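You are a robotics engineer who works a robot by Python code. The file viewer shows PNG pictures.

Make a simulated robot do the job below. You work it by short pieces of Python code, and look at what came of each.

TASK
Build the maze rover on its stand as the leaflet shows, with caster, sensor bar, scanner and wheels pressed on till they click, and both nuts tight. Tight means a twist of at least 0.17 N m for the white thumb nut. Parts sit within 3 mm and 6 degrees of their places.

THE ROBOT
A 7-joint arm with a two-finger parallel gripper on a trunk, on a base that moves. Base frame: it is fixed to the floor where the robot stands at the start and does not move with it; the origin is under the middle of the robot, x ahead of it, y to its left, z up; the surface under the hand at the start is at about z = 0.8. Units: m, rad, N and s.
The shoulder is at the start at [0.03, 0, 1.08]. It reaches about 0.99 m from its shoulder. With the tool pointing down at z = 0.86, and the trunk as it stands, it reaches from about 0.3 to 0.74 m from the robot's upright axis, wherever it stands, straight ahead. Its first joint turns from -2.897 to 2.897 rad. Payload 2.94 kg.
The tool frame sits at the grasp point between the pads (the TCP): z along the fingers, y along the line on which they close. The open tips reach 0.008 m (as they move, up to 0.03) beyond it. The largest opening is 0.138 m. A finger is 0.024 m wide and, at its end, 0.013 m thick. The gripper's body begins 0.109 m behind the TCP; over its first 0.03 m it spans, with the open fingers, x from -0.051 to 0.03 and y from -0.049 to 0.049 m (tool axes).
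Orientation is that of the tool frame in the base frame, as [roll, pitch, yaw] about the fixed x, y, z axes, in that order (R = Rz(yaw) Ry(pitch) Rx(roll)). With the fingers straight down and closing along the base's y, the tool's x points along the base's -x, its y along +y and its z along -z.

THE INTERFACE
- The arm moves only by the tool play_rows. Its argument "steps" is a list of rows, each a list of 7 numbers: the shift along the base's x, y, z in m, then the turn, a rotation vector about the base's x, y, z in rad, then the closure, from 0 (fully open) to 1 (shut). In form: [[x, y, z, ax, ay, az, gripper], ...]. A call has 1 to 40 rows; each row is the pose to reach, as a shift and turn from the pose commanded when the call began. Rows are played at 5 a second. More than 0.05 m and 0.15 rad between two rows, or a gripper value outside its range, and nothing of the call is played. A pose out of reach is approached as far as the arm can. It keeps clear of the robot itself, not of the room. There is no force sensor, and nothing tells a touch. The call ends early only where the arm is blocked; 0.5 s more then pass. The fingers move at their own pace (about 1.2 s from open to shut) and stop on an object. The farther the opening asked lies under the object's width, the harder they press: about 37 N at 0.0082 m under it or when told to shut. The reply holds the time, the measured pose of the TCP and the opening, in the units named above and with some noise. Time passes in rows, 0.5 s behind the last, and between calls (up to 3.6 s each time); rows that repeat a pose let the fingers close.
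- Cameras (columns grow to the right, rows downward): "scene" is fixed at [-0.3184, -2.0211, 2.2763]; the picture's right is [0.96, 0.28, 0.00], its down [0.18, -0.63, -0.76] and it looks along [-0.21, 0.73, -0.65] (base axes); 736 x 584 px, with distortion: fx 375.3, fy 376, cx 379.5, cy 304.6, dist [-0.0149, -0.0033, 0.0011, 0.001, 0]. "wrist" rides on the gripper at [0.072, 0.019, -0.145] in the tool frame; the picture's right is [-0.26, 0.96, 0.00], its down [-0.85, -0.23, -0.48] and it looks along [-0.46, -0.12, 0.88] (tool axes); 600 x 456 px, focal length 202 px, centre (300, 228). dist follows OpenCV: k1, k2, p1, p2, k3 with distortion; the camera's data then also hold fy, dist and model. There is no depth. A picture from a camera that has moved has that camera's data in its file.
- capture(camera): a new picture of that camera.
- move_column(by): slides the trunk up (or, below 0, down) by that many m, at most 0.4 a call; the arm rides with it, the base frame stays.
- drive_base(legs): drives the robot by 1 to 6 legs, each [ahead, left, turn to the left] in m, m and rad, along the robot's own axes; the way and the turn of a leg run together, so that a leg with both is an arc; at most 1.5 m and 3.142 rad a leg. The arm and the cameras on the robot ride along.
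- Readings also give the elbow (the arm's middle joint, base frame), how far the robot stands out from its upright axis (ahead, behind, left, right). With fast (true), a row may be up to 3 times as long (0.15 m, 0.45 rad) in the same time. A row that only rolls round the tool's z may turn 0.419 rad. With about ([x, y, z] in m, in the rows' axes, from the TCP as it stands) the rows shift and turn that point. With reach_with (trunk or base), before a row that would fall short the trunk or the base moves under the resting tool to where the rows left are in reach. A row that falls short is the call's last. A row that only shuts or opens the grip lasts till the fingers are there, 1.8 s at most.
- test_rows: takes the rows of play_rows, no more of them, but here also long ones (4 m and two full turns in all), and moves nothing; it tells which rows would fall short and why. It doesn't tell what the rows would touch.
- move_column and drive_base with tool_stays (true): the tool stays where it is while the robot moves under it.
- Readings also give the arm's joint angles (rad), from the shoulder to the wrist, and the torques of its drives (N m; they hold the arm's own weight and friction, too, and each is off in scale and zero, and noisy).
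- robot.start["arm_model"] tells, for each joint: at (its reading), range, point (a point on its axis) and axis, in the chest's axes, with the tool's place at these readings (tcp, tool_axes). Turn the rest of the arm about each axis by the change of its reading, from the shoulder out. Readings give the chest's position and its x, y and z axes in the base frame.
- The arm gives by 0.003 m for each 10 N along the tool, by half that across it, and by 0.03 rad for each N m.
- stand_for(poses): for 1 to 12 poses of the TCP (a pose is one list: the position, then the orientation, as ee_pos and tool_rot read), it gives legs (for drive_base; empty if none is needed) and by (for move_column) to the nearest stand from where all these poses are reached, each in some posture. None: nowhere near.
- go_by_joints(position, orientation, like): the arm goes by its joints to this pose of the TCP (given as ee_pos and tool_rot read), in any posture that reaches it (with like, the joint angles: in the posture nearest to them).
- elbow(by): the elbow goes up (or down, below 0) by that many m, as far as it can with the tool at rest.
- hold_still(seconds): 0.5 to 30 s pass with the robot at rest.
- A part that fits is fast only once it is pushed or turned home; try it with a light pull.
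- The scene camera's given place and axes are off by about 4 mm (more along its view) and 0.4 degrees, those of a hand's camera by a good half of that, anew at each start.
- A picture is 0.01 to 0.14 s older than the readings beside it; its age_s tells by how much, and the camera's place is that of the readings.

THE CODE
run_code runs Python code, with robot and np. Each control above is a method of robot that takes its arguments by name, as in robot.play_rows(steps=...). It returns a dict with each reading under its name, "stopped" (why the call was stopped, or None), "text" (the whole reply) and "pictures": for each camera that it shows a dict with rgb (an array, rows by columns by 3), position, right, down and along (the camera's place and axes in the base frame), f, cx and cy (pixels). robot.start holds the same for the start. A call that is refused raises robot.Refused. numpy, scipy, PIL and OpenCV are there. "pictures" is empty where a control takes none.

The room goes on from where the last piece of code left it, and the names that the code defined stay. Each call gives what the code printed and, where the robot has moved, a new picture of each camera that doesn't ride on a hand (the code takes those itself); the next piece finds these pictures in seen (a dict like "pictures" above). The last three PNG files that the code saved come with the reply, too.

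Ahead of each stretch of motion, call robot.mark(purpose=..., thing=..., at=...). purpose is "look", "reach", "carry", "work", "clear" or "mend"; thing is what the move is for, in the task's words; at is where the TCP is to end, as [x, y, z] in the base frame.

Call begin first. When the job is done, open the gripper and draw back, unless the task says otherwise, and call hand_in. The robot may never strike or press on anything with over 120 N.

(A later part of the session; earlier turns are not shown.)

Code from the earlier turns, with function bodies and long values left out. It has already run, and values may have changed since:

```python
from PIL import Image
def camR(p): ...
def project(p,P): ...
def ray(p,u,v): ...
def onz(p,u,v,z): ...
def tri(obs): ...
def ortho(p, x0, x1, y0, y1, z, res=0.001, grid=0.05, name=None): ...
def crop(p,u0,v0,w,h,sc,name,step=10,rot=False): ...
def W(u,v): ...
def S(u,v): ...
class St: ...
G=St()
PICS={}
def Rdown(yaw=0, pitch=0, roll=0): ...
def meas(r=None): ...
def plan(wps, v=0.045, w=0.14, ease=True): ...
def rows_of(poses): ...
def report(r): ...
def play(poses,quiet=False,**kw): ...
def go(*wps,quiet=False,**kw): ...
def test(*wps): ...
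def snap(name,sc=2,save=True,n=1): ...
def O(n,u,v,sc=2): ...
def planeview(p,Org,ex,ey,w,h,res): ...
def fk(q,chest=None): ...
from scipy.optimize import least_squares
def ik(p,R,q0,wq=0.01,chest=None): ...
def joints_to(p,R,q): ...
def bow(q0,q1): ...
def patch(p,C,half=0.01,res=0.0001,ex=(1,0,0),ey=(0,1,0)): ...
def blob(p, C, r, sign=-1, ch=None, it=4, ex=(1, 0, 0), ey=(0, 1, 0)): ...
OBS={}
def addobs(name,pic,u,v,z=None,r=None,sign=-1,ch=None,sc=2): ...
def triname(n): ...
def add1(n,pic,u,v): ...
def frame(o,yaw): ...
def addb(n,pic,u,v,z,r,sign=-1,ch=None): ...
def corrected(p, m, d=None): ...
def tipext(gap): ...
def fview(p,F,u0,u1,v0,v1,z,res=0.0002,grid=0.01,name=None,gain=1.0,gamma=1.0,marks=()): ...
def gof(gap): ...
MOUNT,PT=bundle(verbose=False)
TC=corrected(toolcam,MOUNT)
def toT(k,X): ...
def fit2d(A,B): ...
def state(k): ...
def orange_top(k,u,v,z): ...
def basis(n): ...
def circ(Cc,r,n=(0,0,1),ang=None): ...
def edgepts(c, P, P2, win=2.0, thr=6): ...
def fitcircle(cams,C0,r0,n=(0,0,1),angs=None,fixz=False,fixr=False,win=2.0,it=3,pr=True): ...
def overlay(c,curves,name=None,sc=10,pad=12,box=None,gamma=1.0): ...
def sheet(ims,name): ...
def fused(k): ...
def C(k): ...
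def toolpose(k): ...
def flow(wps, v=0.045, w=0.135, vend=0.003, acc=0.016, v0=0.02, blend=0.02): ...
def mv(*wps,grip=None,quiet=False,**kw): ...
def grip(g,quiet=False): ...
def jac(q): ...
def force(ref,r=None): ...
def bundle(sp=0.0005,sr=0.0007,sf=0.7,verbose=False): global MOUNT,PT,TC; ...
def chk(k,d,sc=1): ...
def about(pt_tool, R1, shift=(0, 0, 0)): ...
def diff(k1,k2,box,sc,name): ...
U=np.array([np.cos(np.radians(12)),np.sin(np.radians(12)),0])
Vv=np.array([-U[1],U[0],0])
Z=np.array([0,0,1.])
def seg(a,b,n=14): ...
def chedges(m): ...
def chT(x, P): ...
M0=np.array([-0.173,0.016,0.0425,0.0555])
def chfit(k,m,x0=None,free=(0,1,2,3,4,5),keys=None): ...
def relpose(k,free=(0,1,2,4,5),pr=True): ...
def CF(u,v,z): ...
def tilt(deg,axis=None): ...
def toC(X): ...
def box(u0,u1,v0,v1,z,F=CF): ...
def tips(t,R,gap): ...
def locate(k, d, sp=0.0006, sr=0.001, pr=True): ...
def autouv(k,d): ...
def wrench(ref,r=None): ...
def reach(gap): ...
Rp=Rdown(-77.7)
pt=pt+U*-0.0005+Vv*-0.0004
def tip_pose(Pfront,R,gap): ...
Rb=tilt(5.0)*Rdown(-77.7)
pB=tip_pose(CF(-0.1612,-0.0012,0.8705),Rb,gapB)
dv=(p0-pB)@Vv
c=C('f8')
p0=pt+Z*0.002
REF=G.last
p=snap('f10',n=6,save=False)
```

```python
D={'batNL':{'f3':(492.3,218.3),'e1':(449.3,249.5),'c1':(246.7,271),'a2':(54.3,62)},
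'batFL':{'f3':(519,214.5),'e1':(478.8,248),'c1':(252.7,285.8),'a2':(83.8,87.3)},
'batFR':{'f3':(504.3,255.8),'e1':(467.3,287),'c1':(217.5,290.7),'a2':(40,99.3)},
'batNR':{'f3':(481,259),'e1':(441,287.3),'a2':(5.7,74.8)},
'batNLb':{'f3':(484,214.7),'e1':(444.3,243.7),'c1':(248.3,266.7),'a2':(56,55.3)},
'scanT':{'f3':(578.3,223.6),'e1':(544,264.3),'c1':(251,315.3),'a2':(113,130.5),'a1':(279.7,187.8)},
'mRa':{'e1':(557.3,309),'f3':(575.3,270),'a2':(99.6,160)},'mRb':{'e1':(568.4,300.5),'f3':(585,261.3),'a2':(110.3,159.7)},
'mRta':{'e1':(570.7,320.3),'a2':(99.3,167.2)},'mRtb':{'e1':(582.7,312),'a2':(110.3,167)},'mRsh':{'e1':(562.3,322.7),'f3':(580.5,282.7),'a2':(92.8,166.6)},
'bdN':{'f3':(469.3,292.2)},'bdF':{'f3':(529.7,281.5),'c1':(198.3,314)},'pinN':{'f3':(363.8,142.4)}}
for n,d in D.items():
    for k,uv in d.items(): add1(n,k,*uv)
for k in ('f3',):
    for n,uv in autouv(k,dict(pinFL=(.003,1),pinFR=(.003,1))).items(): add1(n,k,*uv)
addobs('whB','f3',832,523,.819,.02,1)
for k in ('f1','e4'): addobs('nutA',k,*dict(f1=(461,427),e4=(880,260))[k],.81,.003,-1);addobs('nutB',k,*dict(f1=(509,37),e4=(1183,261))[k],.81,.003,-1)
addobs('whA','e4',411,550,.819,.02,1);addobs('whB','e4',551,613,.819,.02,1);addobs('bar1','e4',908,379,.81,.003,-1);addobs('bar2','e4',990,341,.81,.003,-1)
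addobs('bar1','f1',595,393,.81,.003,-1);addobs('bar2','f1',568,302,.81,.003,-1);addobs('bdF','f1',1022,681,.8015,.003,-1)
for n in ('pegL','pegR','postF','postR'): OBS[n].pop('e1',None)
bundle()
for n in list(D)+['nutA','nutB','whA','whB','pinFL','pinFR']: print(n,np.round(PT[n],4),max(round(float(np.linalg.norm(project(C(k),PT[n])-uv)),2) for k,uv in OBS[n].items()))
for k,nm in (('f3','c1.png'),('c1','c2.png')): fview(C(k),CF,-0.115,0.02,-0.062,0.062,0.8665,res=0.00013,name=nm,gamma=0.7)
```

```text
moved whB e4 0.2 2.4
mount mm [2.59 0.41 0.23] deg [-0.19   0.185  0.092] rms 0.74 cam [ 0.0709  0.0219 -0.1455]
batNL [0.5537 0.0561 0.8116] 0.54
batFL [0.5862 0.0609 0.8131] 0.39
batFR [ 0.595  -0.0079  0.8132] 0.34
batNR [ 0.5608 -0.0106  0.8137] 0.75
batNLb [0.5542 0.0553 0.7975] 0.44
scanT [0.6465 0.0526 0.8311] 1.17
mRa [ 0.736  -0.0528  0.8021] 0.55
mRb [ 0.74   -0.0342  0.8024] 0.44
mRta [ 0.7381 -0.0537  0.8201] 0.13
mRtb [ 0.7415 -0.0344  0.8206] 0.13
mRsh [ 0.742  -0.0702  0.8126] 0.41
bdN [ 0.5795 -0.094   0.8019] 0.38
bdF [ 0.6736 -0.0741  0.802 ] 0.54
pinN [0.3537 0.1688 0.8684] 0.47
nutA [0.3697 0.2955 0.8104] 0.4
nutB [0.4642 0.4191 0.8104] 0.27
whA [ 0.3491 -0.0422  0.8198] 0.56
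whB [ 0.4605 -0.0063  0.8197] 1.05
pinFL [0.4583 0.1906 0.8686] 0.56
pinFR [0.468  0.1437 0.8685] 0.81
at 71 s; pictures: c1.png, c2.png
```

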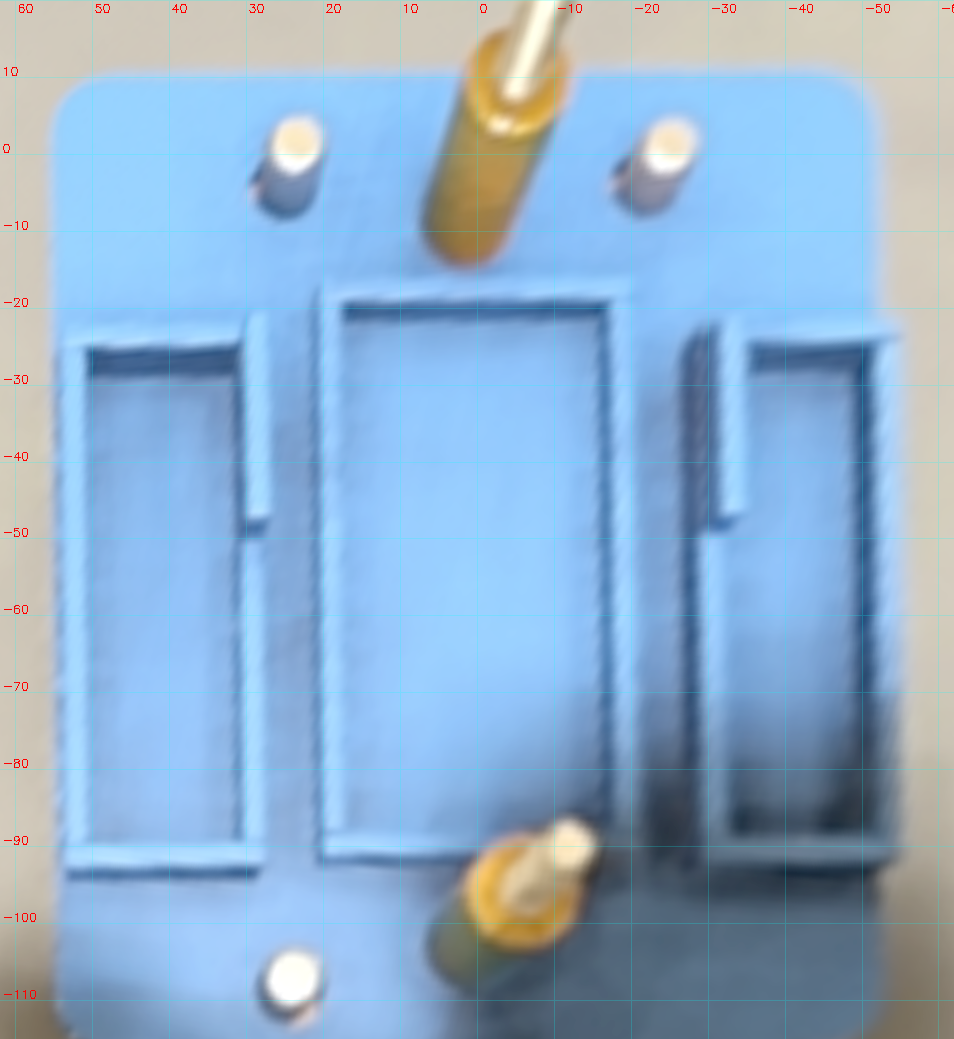

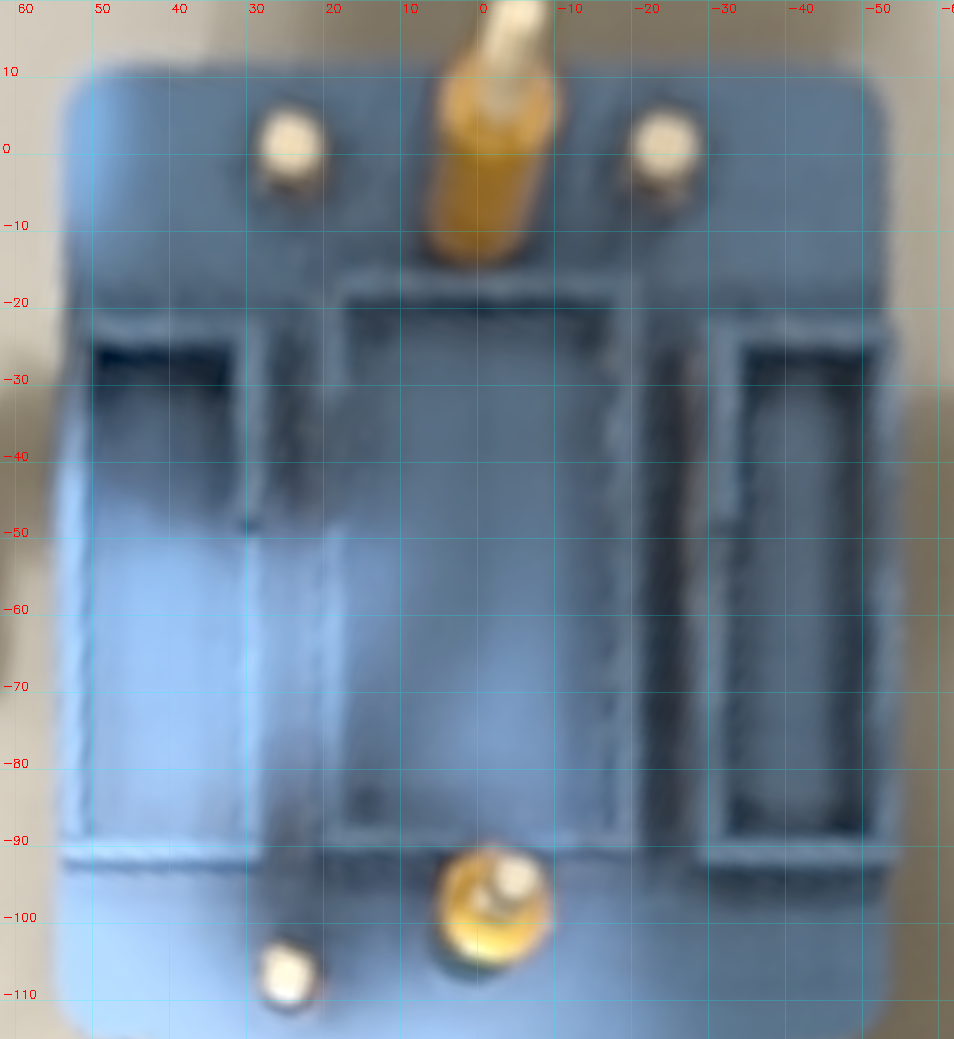

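```python
robot.mark(purpose='clear',thing='sensor bar',at=list(p0+Z*0.03))
mv((p0+Z*0.0001,None,None,0.002),vend=0.002,grip=gof(0.028),quiet=True)
BA=frame((0.5739,0.0246),6.7)
pb=BA(0,0.009,0.8385);Rba=Rdown(6.7-90)
robot.mark(purpose='reach',thing='battery',at=list(pb))
mv((p0+Z*0.022,None,None,0.015),(p0+Z*0.036+[0.04,-0.025,0],None),(pb+[-0.04,0.005,0.07],Rba,gof(0.046)),(pb+Z*0.028,None,None,0.03))
p=snap('g1',n=8);state('g1')
fview(C('g1'),BA,-0.03,0.03,-0.05,0.05,0.813,res=0.0001,grid=0.01,gamma=0.8,name='o.png');
```

```text
t 74.6 pos [0.573  0.0318 0.8646] err_mm [ 0.2 -1.7 -1.9] rot_err_deg [-0.19  0.13  0.02] gap 0.0454 stopped None
   q [-0.103, 0.688, -0.061, 1.583, 0.049, 0.874, 1.478] tau [-0.03, -17.58, -0.13, -6.39, 0.08, -0.02, 0.0]
g1 tool [0.5728 0.0319 0.8646] vs cmd mm [-0.05 -1.61 -1.93] deg [-0.06  0.09  0.05]
at 75 s; pictures: scene, g1.png, o.png
```

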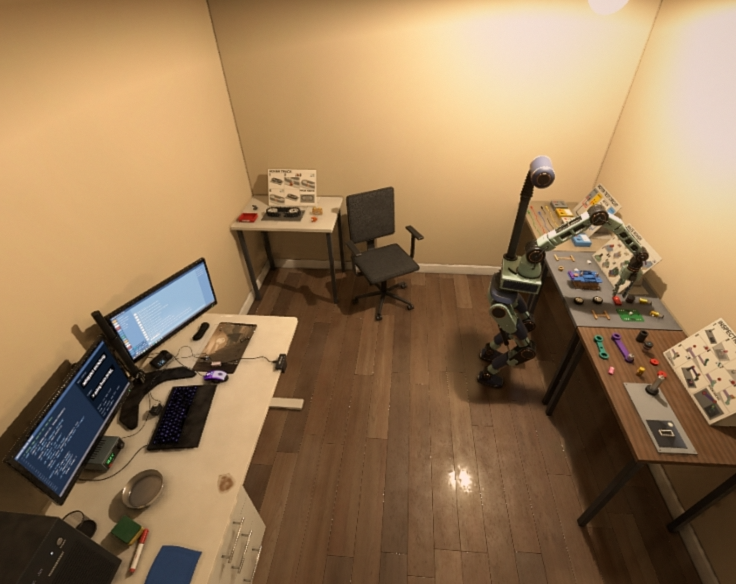

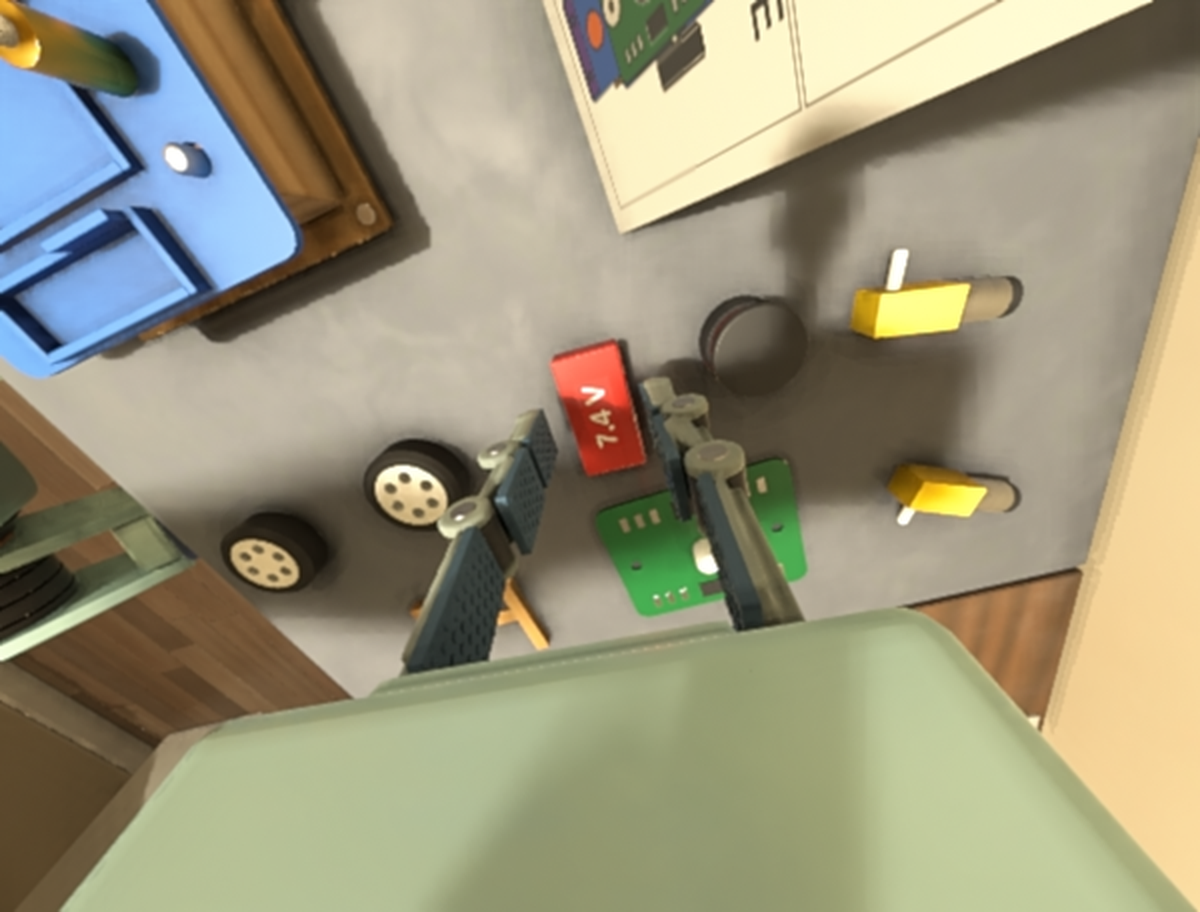

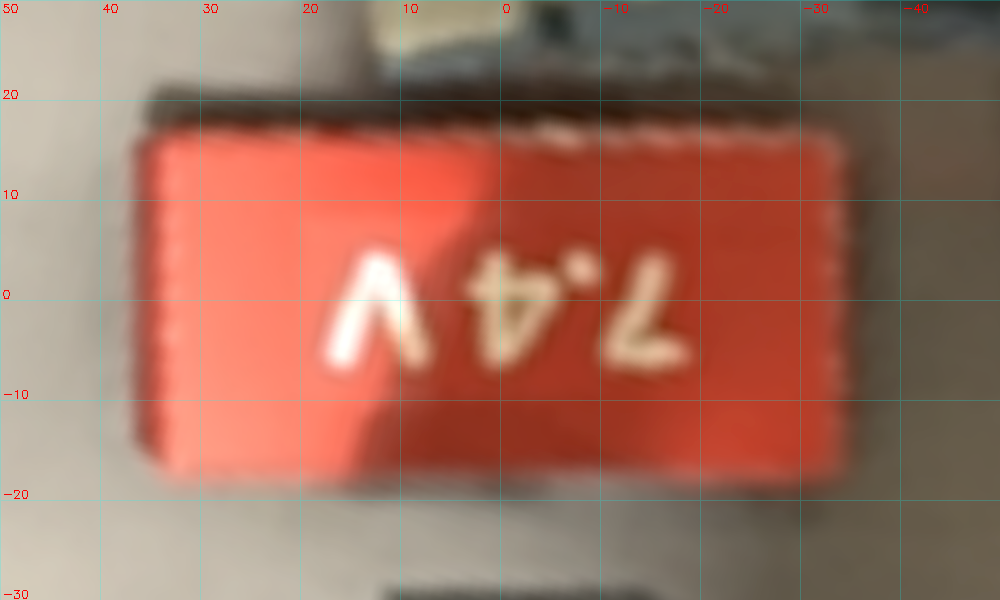

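```python
pb=BA(-0.0002,0.0103,0.839)
mv((pb,None,None,0.012),grip=gof(0.024))
p=snap('g2',n=8,save=False);tt,RR=state('g2');c=C('g2')
def fitrect(c,F,hu,hv,z,sides='abcd',win=2.0,pr=True,x0=(0,0,0),span=0.75):
    # fit du,dv,yaw of a level rectangle (half sizes hu,hv) in frame F
    s_=span;E={'a':seg([hu,-hv*s_],[hu,hv*s_]),'b':seg([-hu,-hv*s_],[-hu,hv*s_]),'c':seg([-hu*s_,hv],[hu*s_,hv]),'d':seg([-hu*s_,-hv],[hu*s_,-hv])}
    def Pw(x,Q):
        cs,sn=np.cos(x[2]),np.sin(x[2]);return np.array([F(x[0]+cs*a-sn*b,x[1]+sn*a+cs*b,z) for a,b in Q])
    x=np.array(x0,float)
    for it in range(3):
        M={n:edgepts(c,Pw(x,E[n]),None,win if it<2 else 1.2,8) for n in sides}
        s=least_squares(lambda y:np.concatenate([(((project(c,Pw(y,E[n]))-M[n][0])*M[n][1]).sum(1))[M[n][2]] for n in sides]+[y]),x,loss='soft_l1',f_scale=0.2,x_scale=1e-3);x=s.x
    if pr: print('rect du dv',np.round(x[:2]*1000,2),'yaw',round(np.degrees(x[2]),2),'med',round(np.median(abs(s.fun)),2))
    return x,Pw(x,[(-hu,-hv),(hu,-hv),(hu,hv),(-hu,hv)])
x,Q=fitrect(c,BA,0.017,0.034,0.813)
BATT=np.array([toT('g2',q) for q in Q]);print(np.round(BATT*1000,2),np.round(BATT.mean(0)*1000,2))
overlay(c,[Q,Q-Z*0.015],'o.png',sc=10,pad=14,gamma=0.8);
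```

```text
t 76.2 pos [0.5726 0.0346 0.8375] err_mm [ 0.1 -0.2 -1.5] rot_err_deg [-0.19  0.13  0.02] gap 0.0338 stopped None
   q [-0.108, 0.73, -0.061, 1.597, 0.052, 0.817, 1.48] tau [0.53, -17.95, -0.21, -6.09, 0.07, 0.06, -0.06]
g2 tool [0.5725 0.0345 0.8374] vs cmd mm [-0.03 -0.28 -1.56] deg [-0.12  0.1   0.04]
rect du dv [-0.47 -0.61] yaw 0.17 med 0.12
[[-44.63 -17.08  24.56]
 [-44.55  16.92  24.5 ]
 [ 23.45  16.76  24.37]
 [ 23.37 -17.24  24.43]] [-10.59  -0.16  24.47]
at 76 s; pictures: scene, o.png
```

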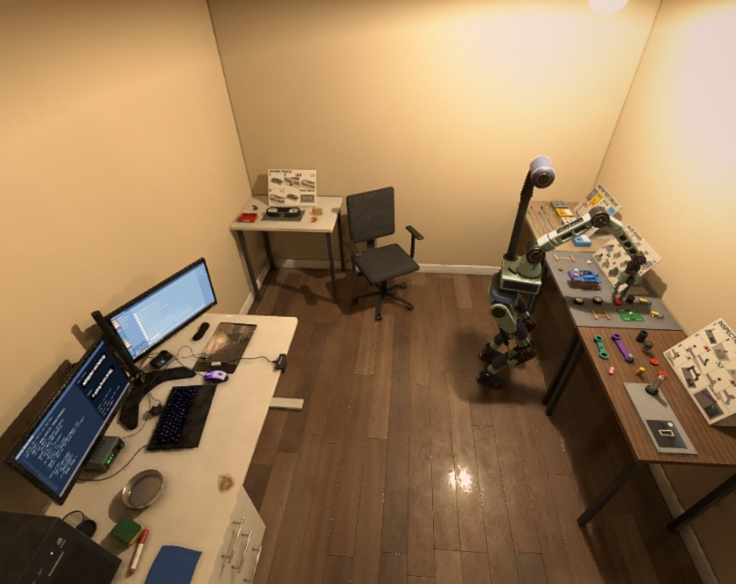

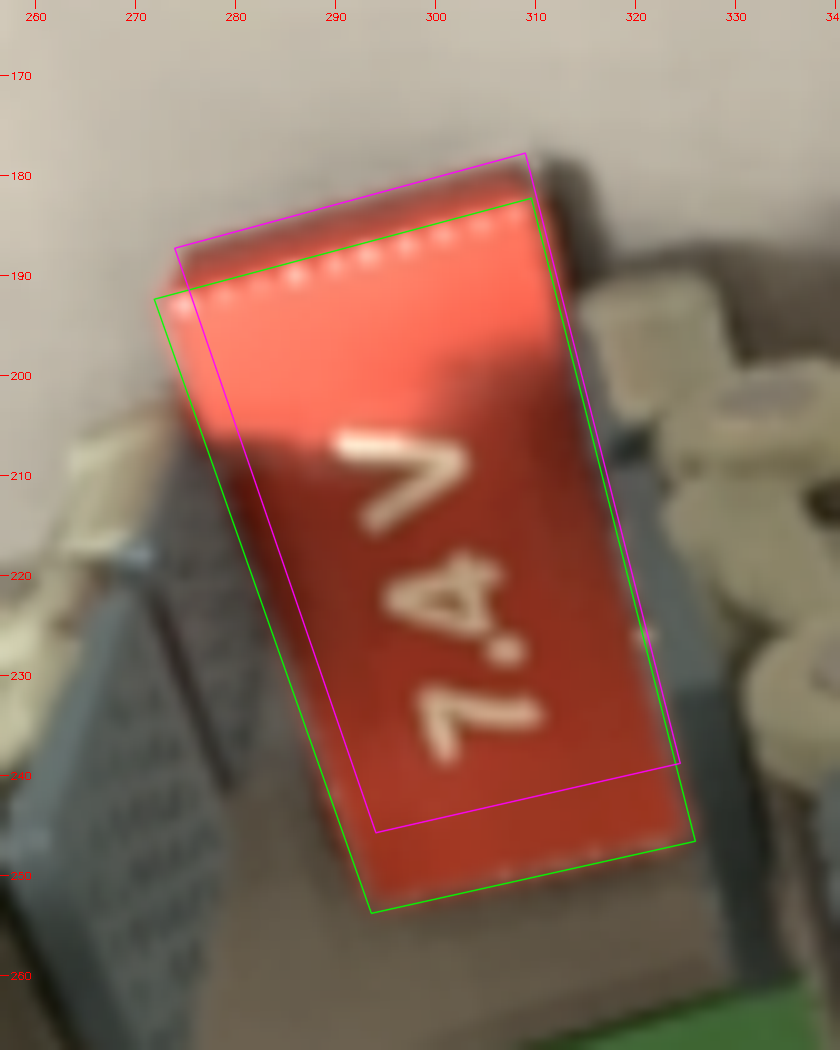

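```python
def chedges(m):
    uf,ur,hf,hr=m
    return dict(front=seg([uf,-.03,0],[uf,.03,0]),fr=seg([-.150,-hf,0],[-.122,-hf,0]),fl=seg([-.150,hf,0],[-.122,hf,0]),
                rear=seg([ur,-.045,0],[ur,-.018,0]),rearL=seg([ur,.03,0],[ur,.046,0],8),rr=seg([-.012,-hr,0],[.005,-hr,0],8),rl=seg([-.012,hr,0],[.005,hr,0],8),
                wl=seg([-.106,hr,0],[-.096,hr,0],6),wr=seg([-.106,-hr,0],[-.096,-hr,0],6))
def chframe(x): return lambda u,v,z: chT(x,[u,v,z-0.8605])
def lineoff(c,F,a,b,win=1.6):
    # offset (mm) of the edge found near the segment a-b (frame F), across it, in its level plane
    P=np.array([F(*q) for q in seg(a,b,16)]);uv,nn,ok=edgepts(c,P,None,win,6)
    Q=np.array([onz(c,u,v,z) for (u,v),z in zip(uv,P[:,2])]);o=F(0,0,a[2]);eu=F(1,0,a[2])-o;ev=F(0,1,a[2])-o
    q=(Q-o)@(eu if a[0]==b[0] else ev);return round(np.median(q[ok])*1000,2) if ok.sum()>4 else None
for k in('b6','c1','f3','f6','f10'):
    keys=None if k in('b6','c1') else ['fl','rear','rearL','rl','wl','rr'] + (['wr'] if k!='f6' else [])
    x,e=chfit(k,M0,free=(0,1,2,5),keys=keys);F=chframe(x);c=C(k);print(k,np.round(x[:3]*1000,2),round(np.degrees(x[5]),2),round(e,2))
    zb,zm=0.8645,0.8665
    print('  bat rear,front,left,right',lineoff(c,F,(-.0185,-.012,zb),(-.0185,.012,zb)),lineoff(c,F,(-.0885,.008,zb),(-.0885,.016,zb)),lineoff(c,F,(-.08,.0175,zb),(-.03,.0175,zb)),lineoff(c,F,(-.08,-.0175,zb),(-.03,-.0175,zb)))
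    for s in(1,-1): print('  mot rear,front,outer,inner',lineoff(c,F,(-.0245,s*.035,zm),(-.0245,s*.048,zm)),lineoff(c,F,(-.089,s*.035,zm),(-.089,s*.048,zm)),lineoff(c,F,(-.08,s*.0515,zm),(-.03,s*.0515,zm)),lineoff(c,F,(-.085,s*.0315,zm),(-.055,s*.0315,zm)))
```

```text
b6 [-0.54  0.36  0.59] -0.19 0.1
  bat rear,front,left,right -16.89 -89.51 17.62 -18.3
  mot rear,front,outer,inner -23.96 -88.7 51.42 30.82
  mot rear,front,outer,inner -24.27 -88.51 -51.79 -32.17
c1 [-0.53  0.01  0.39] -0.27 0.09
  bat rear,front,left,right -17.05 -89.6 17.73 -18.11
  mot rear,front,outer,inner -24.5 None 51.61 30.83
  mot rear,front,outer,inner -24.36 -88.43 -51.44 -31.86
f3 [-0.08 -0.77  0.08] 0.39 0.1
  bat rear,front,left,right -17.53 None 17.72 -18.01
  mot rear,front,outer,inner -24.74 -89.41 51.35 30.93
  mot rear,front,outer,inner -24.69 -88.9 -51.38 -31.78
f6 [-1.43  0.1   3.55] 0.2 0.3
  bat rear,front,left,right -17.36 -88.95 17.81 -17.03
  mot rear,front,outer,inner -24.25 -88.07 51.61 31.34
  mot rear,front,outer,inner -24.94 -87.6 -50.16 -30.5
f10 [-1.18  0.18  2.42] 0.43 0.1
  bat rear,front,left,right -17.37 None 17.91 -17.95
  mot rear,front,outer,inner -24.33 -88.78 51.59 31.02
  mot rear,front,outer,inner -24.42 -88.55 -51.5 -31.79
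at 76 s; pictures: none, as the robot has not moved
```

```python
Rp=Rdown(12.3);bc=BATT.mean(0)
pt=CF(-0.0535,0,0)-Rp.apply(bc);pt[2]=0.8998
robot.mark(purpose='carry',thing='battery',at=list(pt))
mv((G.p+Z*0.03,None,None,0.02),(G.p+[-0.04,0.0,0.085],Rdown(-62)),(pt+Vv*-0.045+Z*0.052+U*0.01,Rdown(2)),(pt+Z*0.042,Rp,None,0.025),(pt+Z*0.010,None,None,0.012))
p=snap('g3',n=8);tt,RR=state('g3');c=C('g3')
x,e=chfit('g3',M0,free=(0,1,2,5),keys=['front','fr','fl','wl','wr','rear']);print(np.round(x[:3]*1000,2),round(np.degrees(x[5]),2),round(e,2));F=chframe(x)
overlay(c,[tt+RR.apply(BATT),tt+RR.apply(BATT+[0,0,0.015]),box(-.0893,-.0172,-.018,.018,.8645,F),box(-.173,.016,-.0425,.0425,.8605,F),box(-.115,.016,-.0555,.0555,.8605,F)],'o.png',sc=5,pad=8,gamma=0.7)
def inF(F,X):
    o=F(0,0,0.8605);return np.array([(X-o)@(F(1,0,0.8605)-o),(X-o)@(F(0,1,0.8605)-o),X[2]-o[2]])
print(np.round(np.array([inF(F,q) for q in tt+RR.apply(BATT+[0,0,0.015])])*1000,2))
```

```text
t 80.4 pos [0.3995 0.1538 0.9098] err_mm [-1.8 -0.2  0. ] rot_err_deg [-0.06  0.1   0.22] gap 0.0338 stopped None
   q [-0.08, 0.311, 0.358, 2.094, -0.155, 0.761, 0.318] tau [0.84, -10.6, 0.71, -5.87, 0.06, 0.02, -0.06]
g3 tool [0.3994 0.1545 0.9102] vs cmd mm [-1.87  0.54  0.38] deg [0.02 0.07 0.23]
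[-1.63  0.53  0.51] 0.2 0.09
[[-19.5  -16.49   9.55]
 [-19.77  17.51   9.63]
 [-87.77  16.96   9.84]
 [-87.49 -17.04   9.75]]
at 80 s; pictures: scene, g3.png, o.png
```

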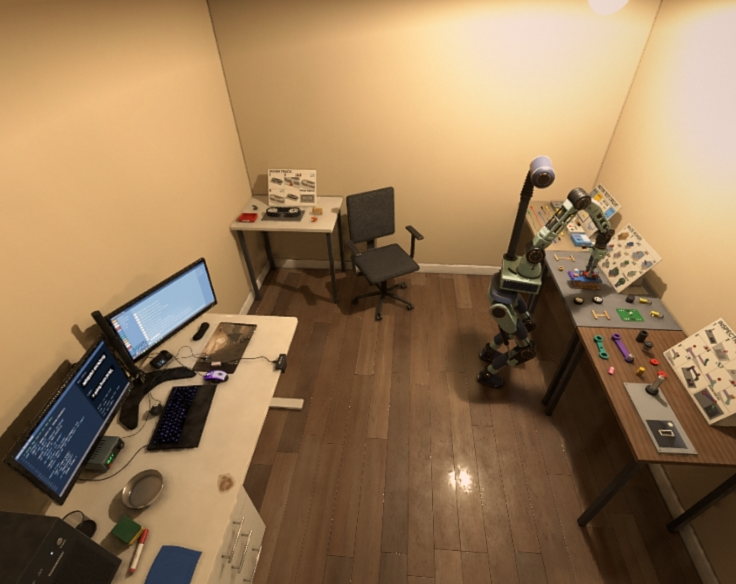

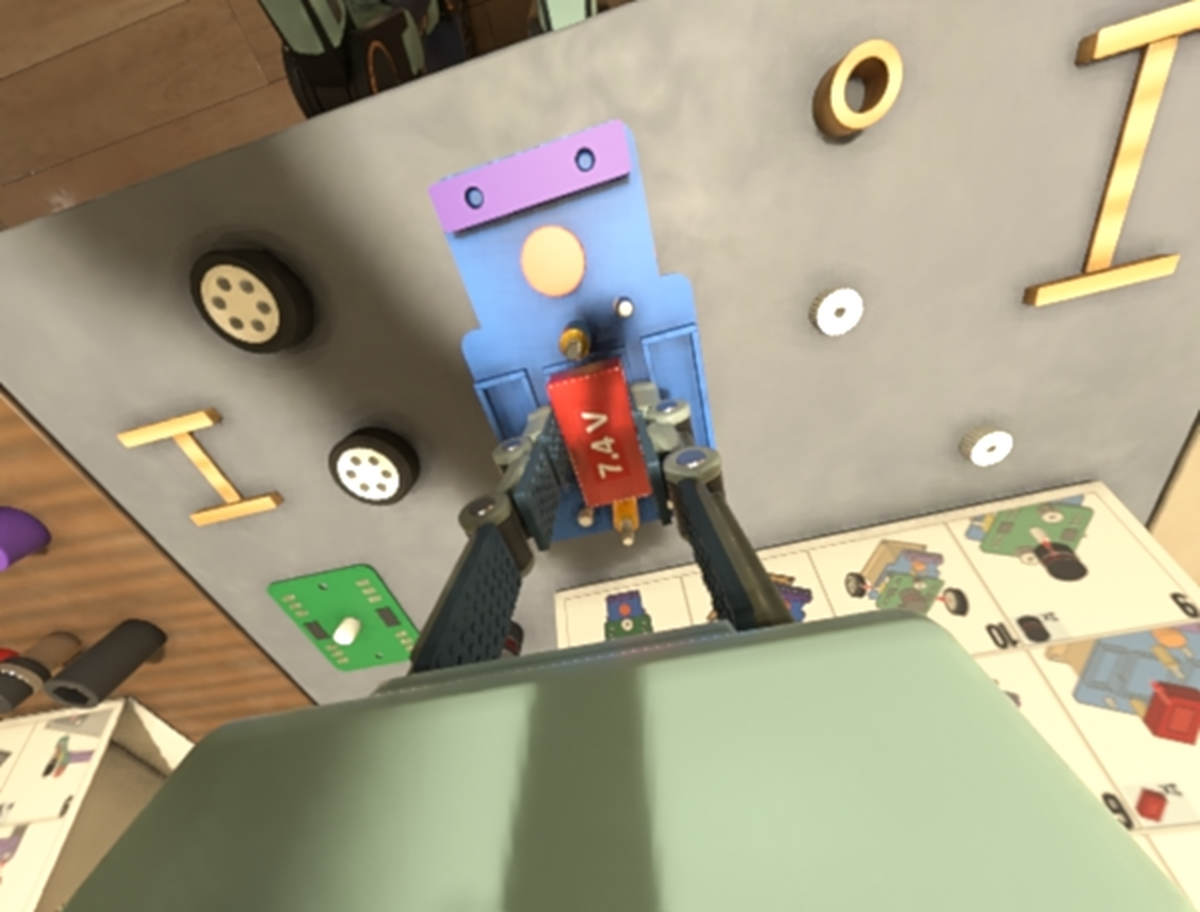

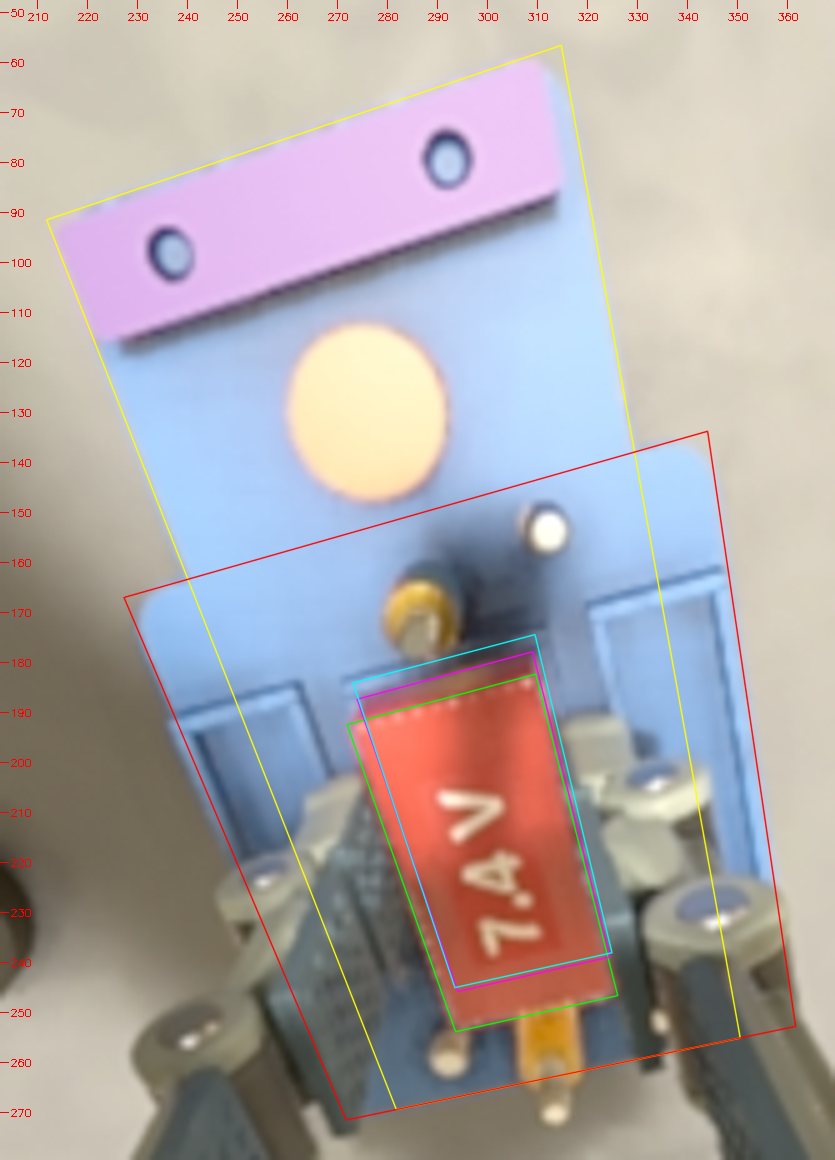

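```python
REF=G.last
pt=pt+Vv*-0.0002+U*-0.0002;pt[2]=0.8997
mv((pt,Rdown(12.0),None,0.003),vend=0.002);print(force(REF))
p=snap('g4',n=8,save=False);tt,RR=state('g4');c=C('g4')
x,e=chfit('g4',M0,free=(0,1,2,5),keys=['front','fr','fl','wl','wr','rear']);print(np.round(x[:3]*1000,2),round(np.degrees(x[5]),2),round(e,2));F=chframe(x)
print(np.round(np.array([inF(F,q) for q in tt+RR.apply(BATT+[0,0,0.015])])*1000,2))
overlay(c,[tt+RR.apply(BATT)],'o.png',sc=8,pad=25,gamma=0.7);
```

```text
t 81.4 pos [0.3999 0.1536 0.9022] err_mm [-1.2 -0.1  2.5] rot_err_deg [ 0.   -0.18 -0.05] gap 0.0338 stopped None
   q [-0.089, 0.328, 0.349, 2.101, -0.166, 0.737, 0.335] tau [0.09, -9.53, 0.49, -4.45, 0.05, -0.05, -0.02]
[-0.   0.3 -4.3]
g4 tool [0.4005 0.1542 0.9016] vs cmd mm [-0.64  0.41  1.93] deg [-0.04 -0.11 -0.03]
[-1.47  0.2   0.38] 0.09 0.08
[[-18.7  -17.05   1.27]
 [-18.71  16.95   1.31]
 [-86.71  16.93   1.32]
 [-86.7  -17.07   1.29]]
at 81 s; pictures: scene, o.png
```

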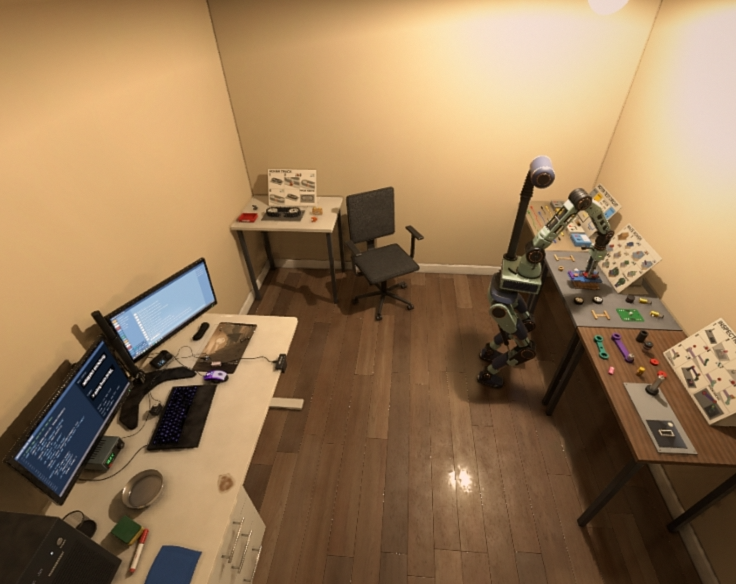

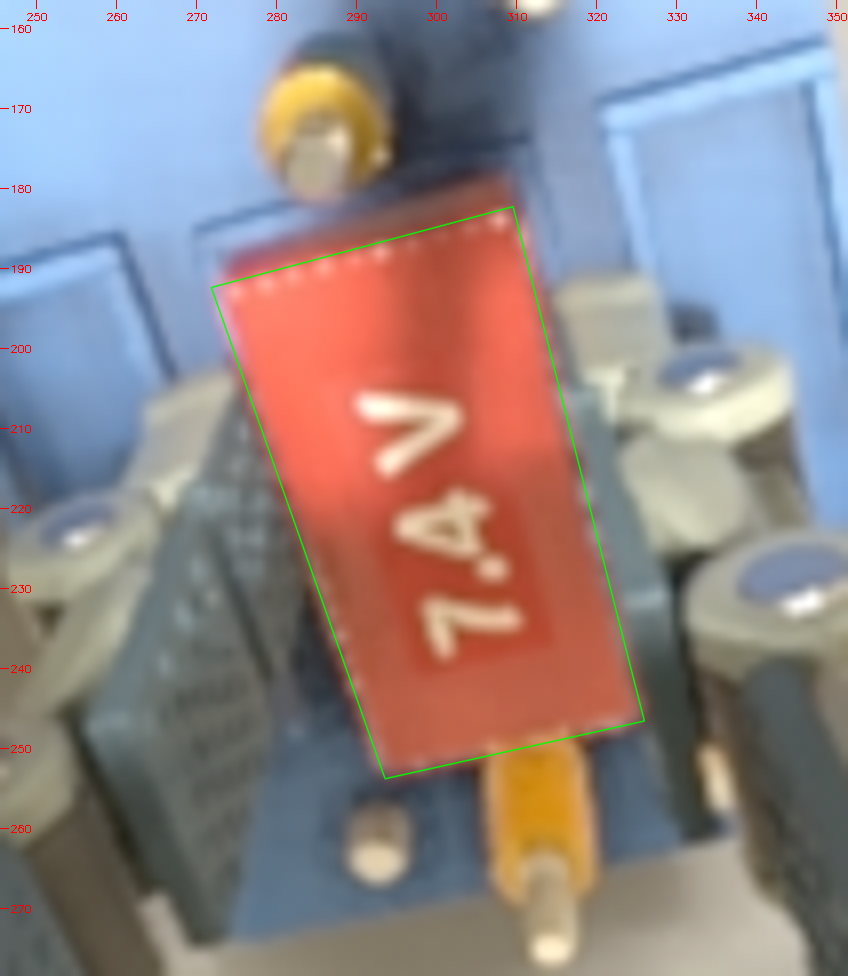

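```python
robot.mark(purpose='clear',thing='battery',at=list(pt+Z*0.05))
mv((pt+Z*0.0017,None,None,0.002),vend=0.002,grip=gof(0.042),quiet=True)
mv((pt+Z*0.025,None,None,0.015),(pt+Z*0.052,Rdown(2),gof(0.06),0.02))
p=snap('g5',n=8,save=False);tt,RR=state('g5');c=C('g5')
x,e=chfit('g5',M0,free=(0,1,2,5),keys=['front','fr','fl','wl','wr','rear']);print(np.round(x[:3]*1000,2),round(np.degrees(x[5]),2),round(e,2));F=chframe(x)
y,Q=fitrect(c,lambda u,v,z:F(u-0.0533,v,z),0.034,0.017,0.876)
overlay(c,[Q],'o.png',sc=6,pad=45,gamma=0.7)
crop(PICS['g1'],415,115,110,155,8,'c1.png')
```

```text
t 83.4 pos [0.4001 0.1542 0.9518] err_mm [-1.   0.5  0.1] rot_err_deg [-0.03 -0.17 -0.13] gap 0.0604 stopped None
   q [-0.091, 0.227, 0.339, 2.056, -0.099, 0.869, 0.452] tau [0.35, -10.05, 0.84, -6.73, 0.13, 0.13, -0.02]
g5 tool [0.4    0.1541 0.9519] vs cmd mm [-1.13  0.4   0.19] deg [ 0.01 -0.16 -0.06]
[-1.16  0.25  0.23] -0.02 0.13
rect du dv [0.69 0.31] yaw -0.17 med 0.48
at 83 s; pictures: scene, o.png, c1.png
```

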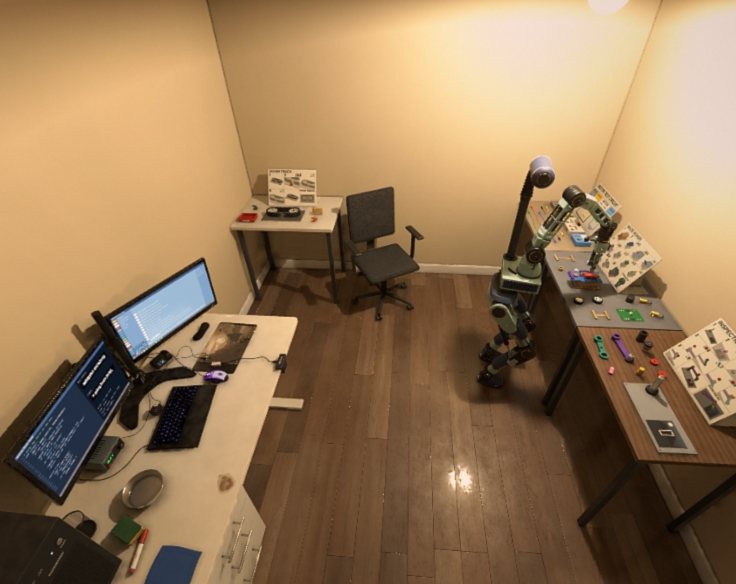

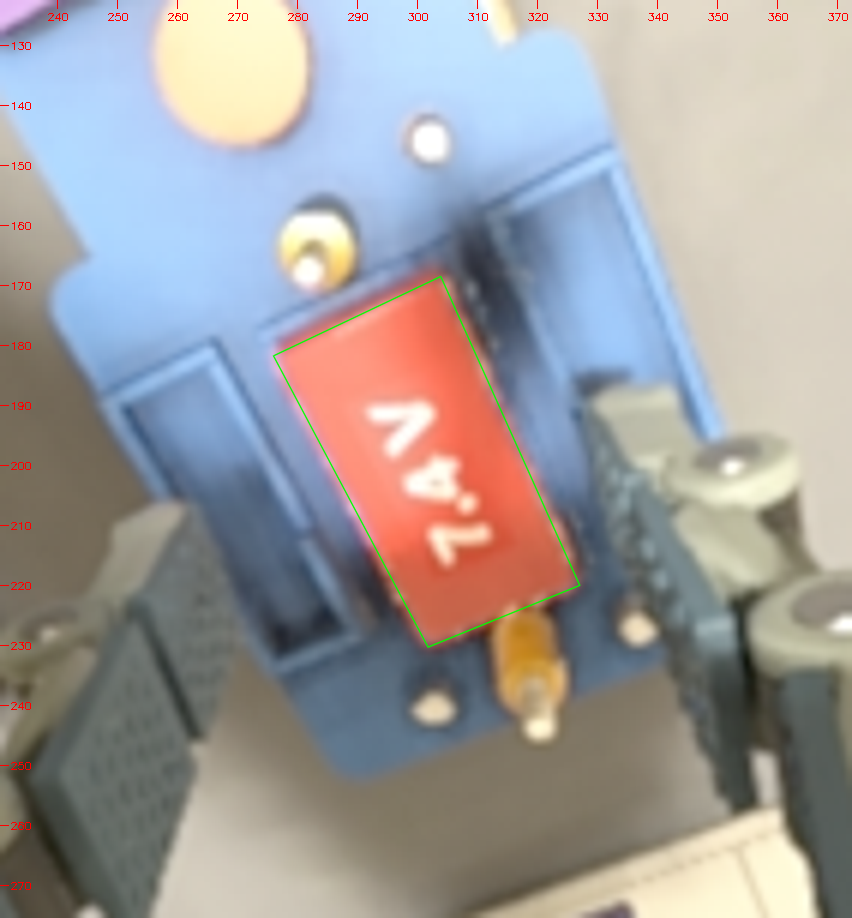

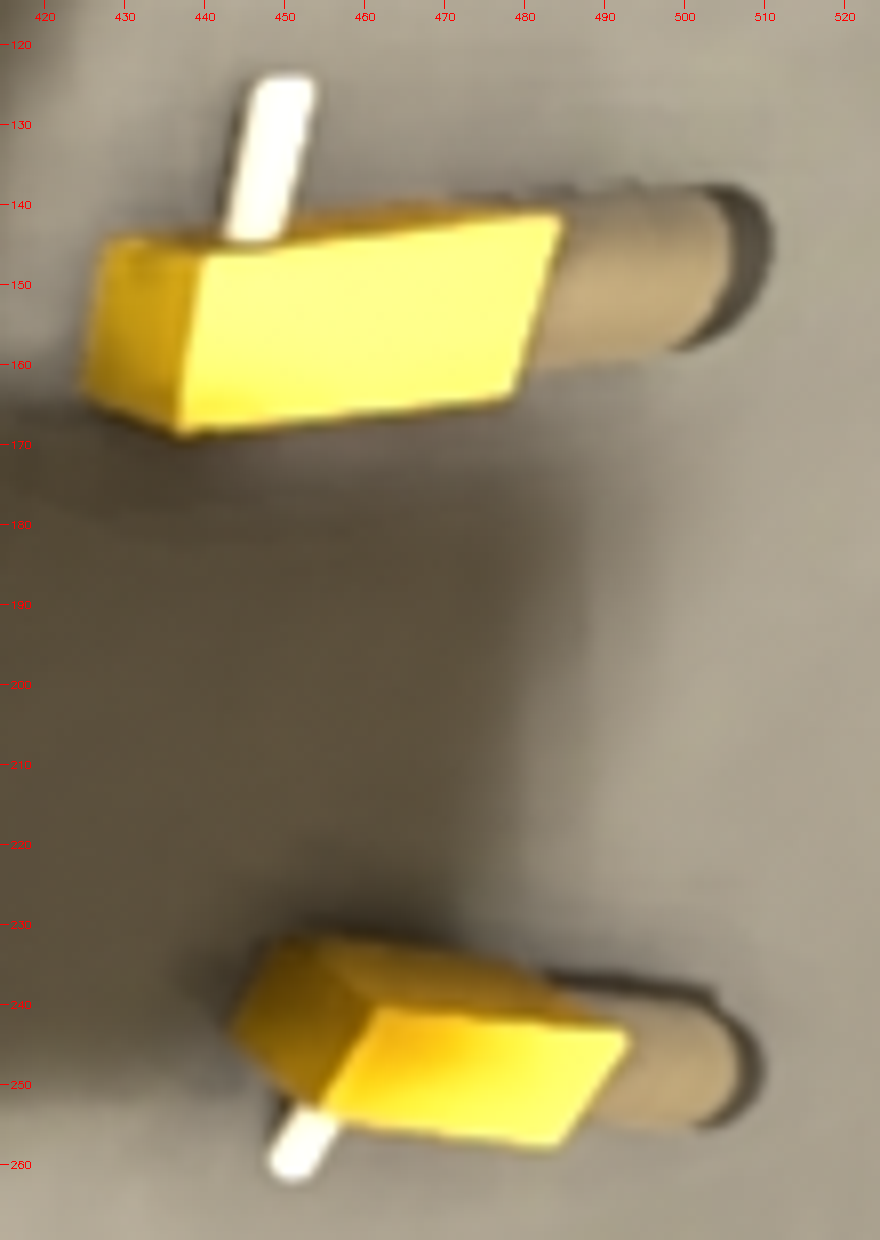

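```python
add1('mRa','g1',443,243);add1('mRta','g1',454.7,254);add1('mRtb','g1',461.8,239.8);add1('mRsh','g1',450.6,261)
add1('mLa','g1',424.5,163);add1('mLa','e1',571.3,253.3);add1('mLb','g1',427.6,144);add1('mLb','e1',580.6,241.3);add1('mLta','g1',436.5,169.3);add1('mLta','e1',588.3,264.8);add1('mLta','a2',136.2,148.7)
addobs('bdN','g1',636,567,.802,.003,-1);addobs('bdF','g1',777,527,.802,.003,-1);addobs('whA','g1',263,565,.82,.02,1);addobs('whB','g1',410,496,.82,.02,1)
add1('pinFR','g1',*project(C('g1'),blob(C('g1'),PT['pinFR'],.003,1)))
OBS['whB'].pop('e4')
bundle()
for n in ('mRa','mRb','mRta','mRtb','mRsh','mLa','mLb','mLta','bdN','bdF'): print(n,np.round(PT[n],4),max(round(float(np.linalg.norm(project(C(k),PT[n])-uv)),2) for k,uv in OBS[n].items()))
c=C('g1');zt=0.8205
ML=np.array([onz(c,*uv,zt) for uv in[(436.5,169.3),(439.8,146),(485,141),(478.8,164.6)]]);MR=np.array([onz(c,*uv,zt) for uv in[(454.7,254),(461.8,239.8),(493.6,243.6),(484.4,258.6)]])
def mframe(Q):
    d=(Q[2]+Q[3]-Q[0]-Q[1])/2;yw=np.degrees(np.arctan2(d[1],d[0]));o=(Q[0]+Q[1])/2;print(np.round(o,4),round(yw,2),np.linalg.norm(d),np.linalg.norm(Q[0]-Q[1]));return frame(o,yw),yw
FL_,ywL=mframe(ML);FR_,ywR=mframe(MR)
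def motor_curves(F,z0=0.7985,s=1):
    ax=F(1,0,0)-F(0,0,0);sv=F(0,1,0)-F(0,0,0)
    return [box(0,0.038,-0.0093,0.0093,z0+0.022,F),box(0,0.038,-0.0093,0.0093,z0,F),circ(F(0.0625,0,z0+0.011),0.009,ax),circ(F(0.011,s*0.0293,z0+0.011),0.0027,sv)]
overlay(c,motor_curves(FL_)+motor_curves(FR_,s=-1),'o.png',sc=8,pad=8)
poses=[list(map(float,np.r_[FL_(0.031,0,0.84),Rdown(ywL-90).as_euler('xyz')])),list(map(float,np.r_[FR_(0.031,0,0.84),Rdown(ywR-90).as_euler('xyz')])),
       list(map(float,np.r_[FR_(0.031,0,0.92),Rdown(ywR-90).as_euler('xyz')])),list(map(float,np.r_[CF(-0.056,0.043,0.90),Rdown(102).as_euler('xyz')])),list(map(float,np.r_[CF(-0.056,-0.043,0.90),Rdown(102).as_euler('xyz')]))]
print(robot.stand_for(poses=poses))
print(G.last['robot x, y, heading'],G.last['stands out'],G.last['chest position'])
```

```text
moved whB g1 5.1 1.5
mount mm [2.5  0.3  0.21] deg [-0.151  0.179  0.095] rms 0.8 cam [ 0.071   0.0218 -0.1455]
mRa [ 0.7379 -0.0537  0.801 ] 1.41
mRb [ 0.741  -0.0348  0.802 ] 0.44
mRta [ 0.7413 -0.0563  0.8182] 0.22
mRtb [ 0.7443 -0.0366  0.819 ] 0.2
mRsh [ 0.7438 -0.0716  0.8118] 0.44
mLa [0.7021 0.0492 0.8009] 0.11
mLb [0.703  0.0669 0.8002] 0.12
mLta [0.7023 0.0477 0.8216] 0.3
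bdN [ 0.5795 -0.0941  0.8021] 0.36
bdF [ 0.6738 -0.0743  0.8021] 0.55
[0.7026 0.0573 0.8205] -2.15 0.037424261065311513 0.02025490044647003
[ 0.7413 -0.0449  0.8205] -17.13 0.03711024816263447 0.019043805129343637
{'stopped': None, 'text': 'legs: [[0.225, 0.15, 0.0]]\nby: -0.2', 'legs': [[0.225, 0.15, 0.0]], 'by': -0.2, 'pictures': {}}
[-0.0041, 0.0009, 0.002] [0.451, 0.283, 0.283, 0.283] [0.0005, 0.0, 1.0807]
at 83 s; pictures: scene, o.png
```

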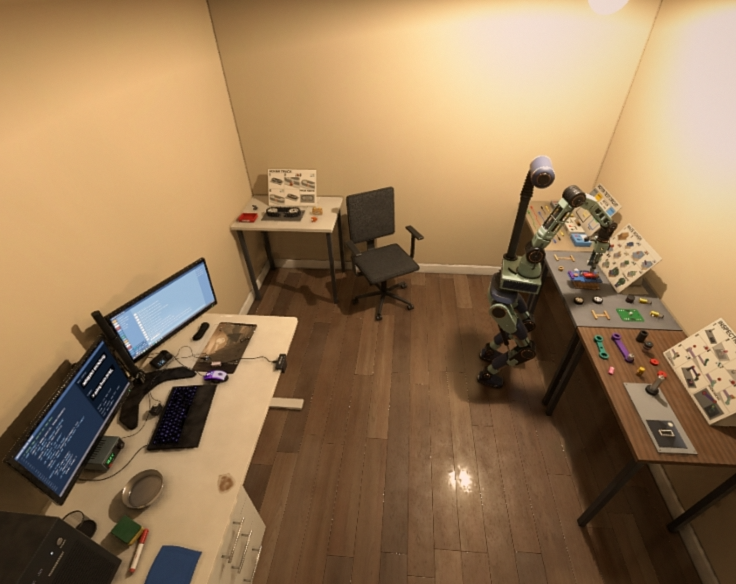

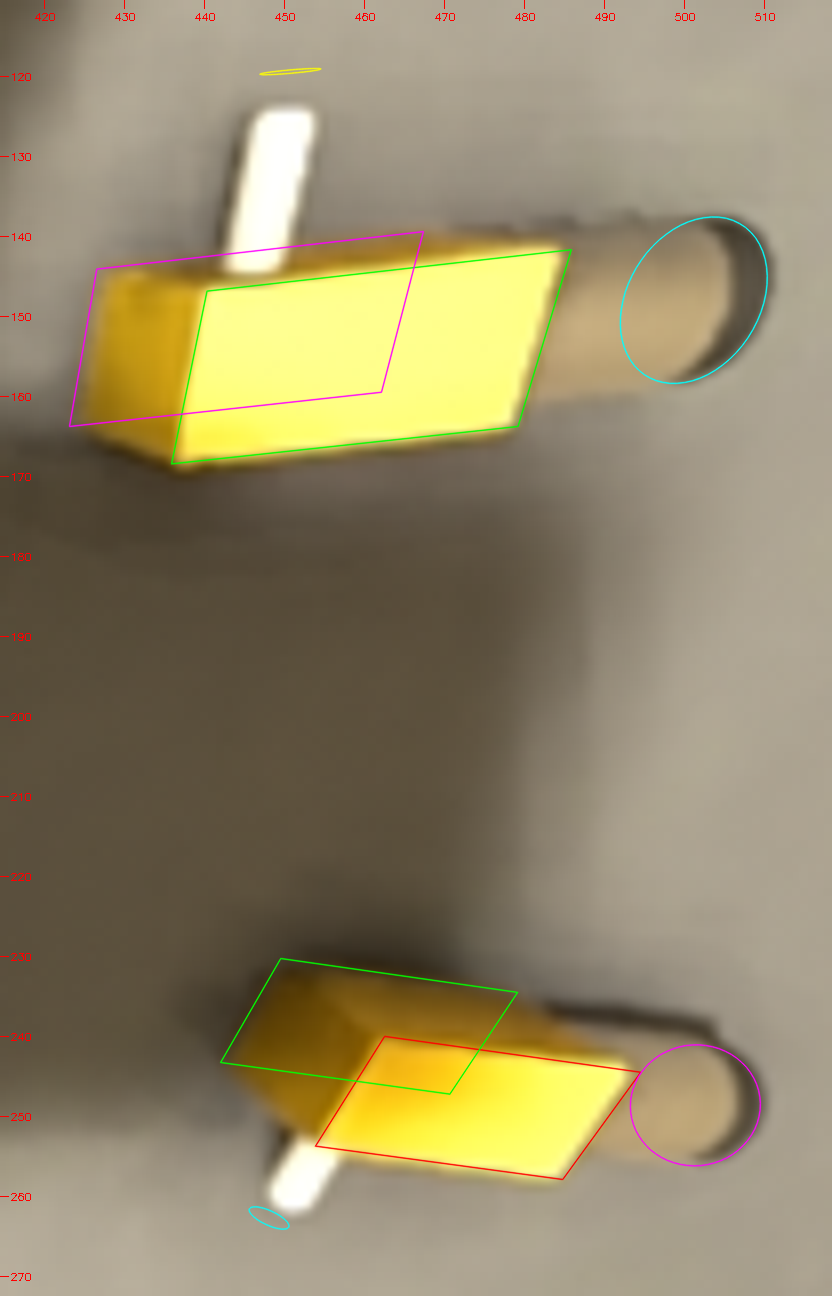

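```python
def T2(a,b):
    X,e=tri([(C(k),(u+.5)/2-.5,(v+.5)/2-.5) for k,u,v in(a,b)]);return np.round(X,3),np.round(np.abs(e).max(),1)
print('chest corner R',T2(('e1',339,649),('f3',375,668)),'chest corner L',T2(('e1',178,375),('f3',207,332)),T2(('e4',250,372),('e1',339,649)))
c=C('g1')
for uv in[(1199,145),(1085,570)]: X=onz(c,uv[0]/2,uv[1]/2,0.8);print('far edge',np.round(X,3),X@U)
c=C('g3')
for uv in[(0,232),(630,0)]: X=onz(c,uv[0]/2,uv[1]/2,0.8);print('near edge',np.round(X,3),X@U)
for uv in[(182,257),(143,300),(426,195),(476,227)]:
    d=ray(TC,*uv);print('knuckle',np.round(TC['position']+d*(0.014-TC['position'][0])/d[0],3))
s=robot.capture(camera='scene')['pictures']['scene']
a=s['rgb'].copy()
Image.fromarray(a[170:430,440:700]).resize((1300,1300),Image.LANCZOS).save('c1.png')
Image.fromarray(PICS['f10']['rgb']).resize((1200,912),Image.LANCZOS).save('c2.png')
```

```text
chest corner R (array([ 0.096, -0.108,  0.855]), np.float64(0.9)) chest corner L (array([0.092, 0.159, 0.848]), np.float64(0.4)) (array([0.254, 0.089, 0.956]), np.float64(34.2))
far edge [0.835 0.103 0.8  ] 0.8385346501009225
far edge [ 0.887 -0.143  0.8  ] 0.8376058946069422
near edge [ 0.306 -0.175  0.8  ] 0.2631216350840611
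near edge [0.232 0.177 0.8  ] 0.2635024027528989
knuckle [ 0.014 -0.075 -0.037]
knuckle [ 0.014 -0.077 -0.073]
knuckle [ 0.014  0.083 -0.032]
knuckle [ 0.014  0.082 -0.071]
at 83 s; pictures: c1.png, c2.png
```

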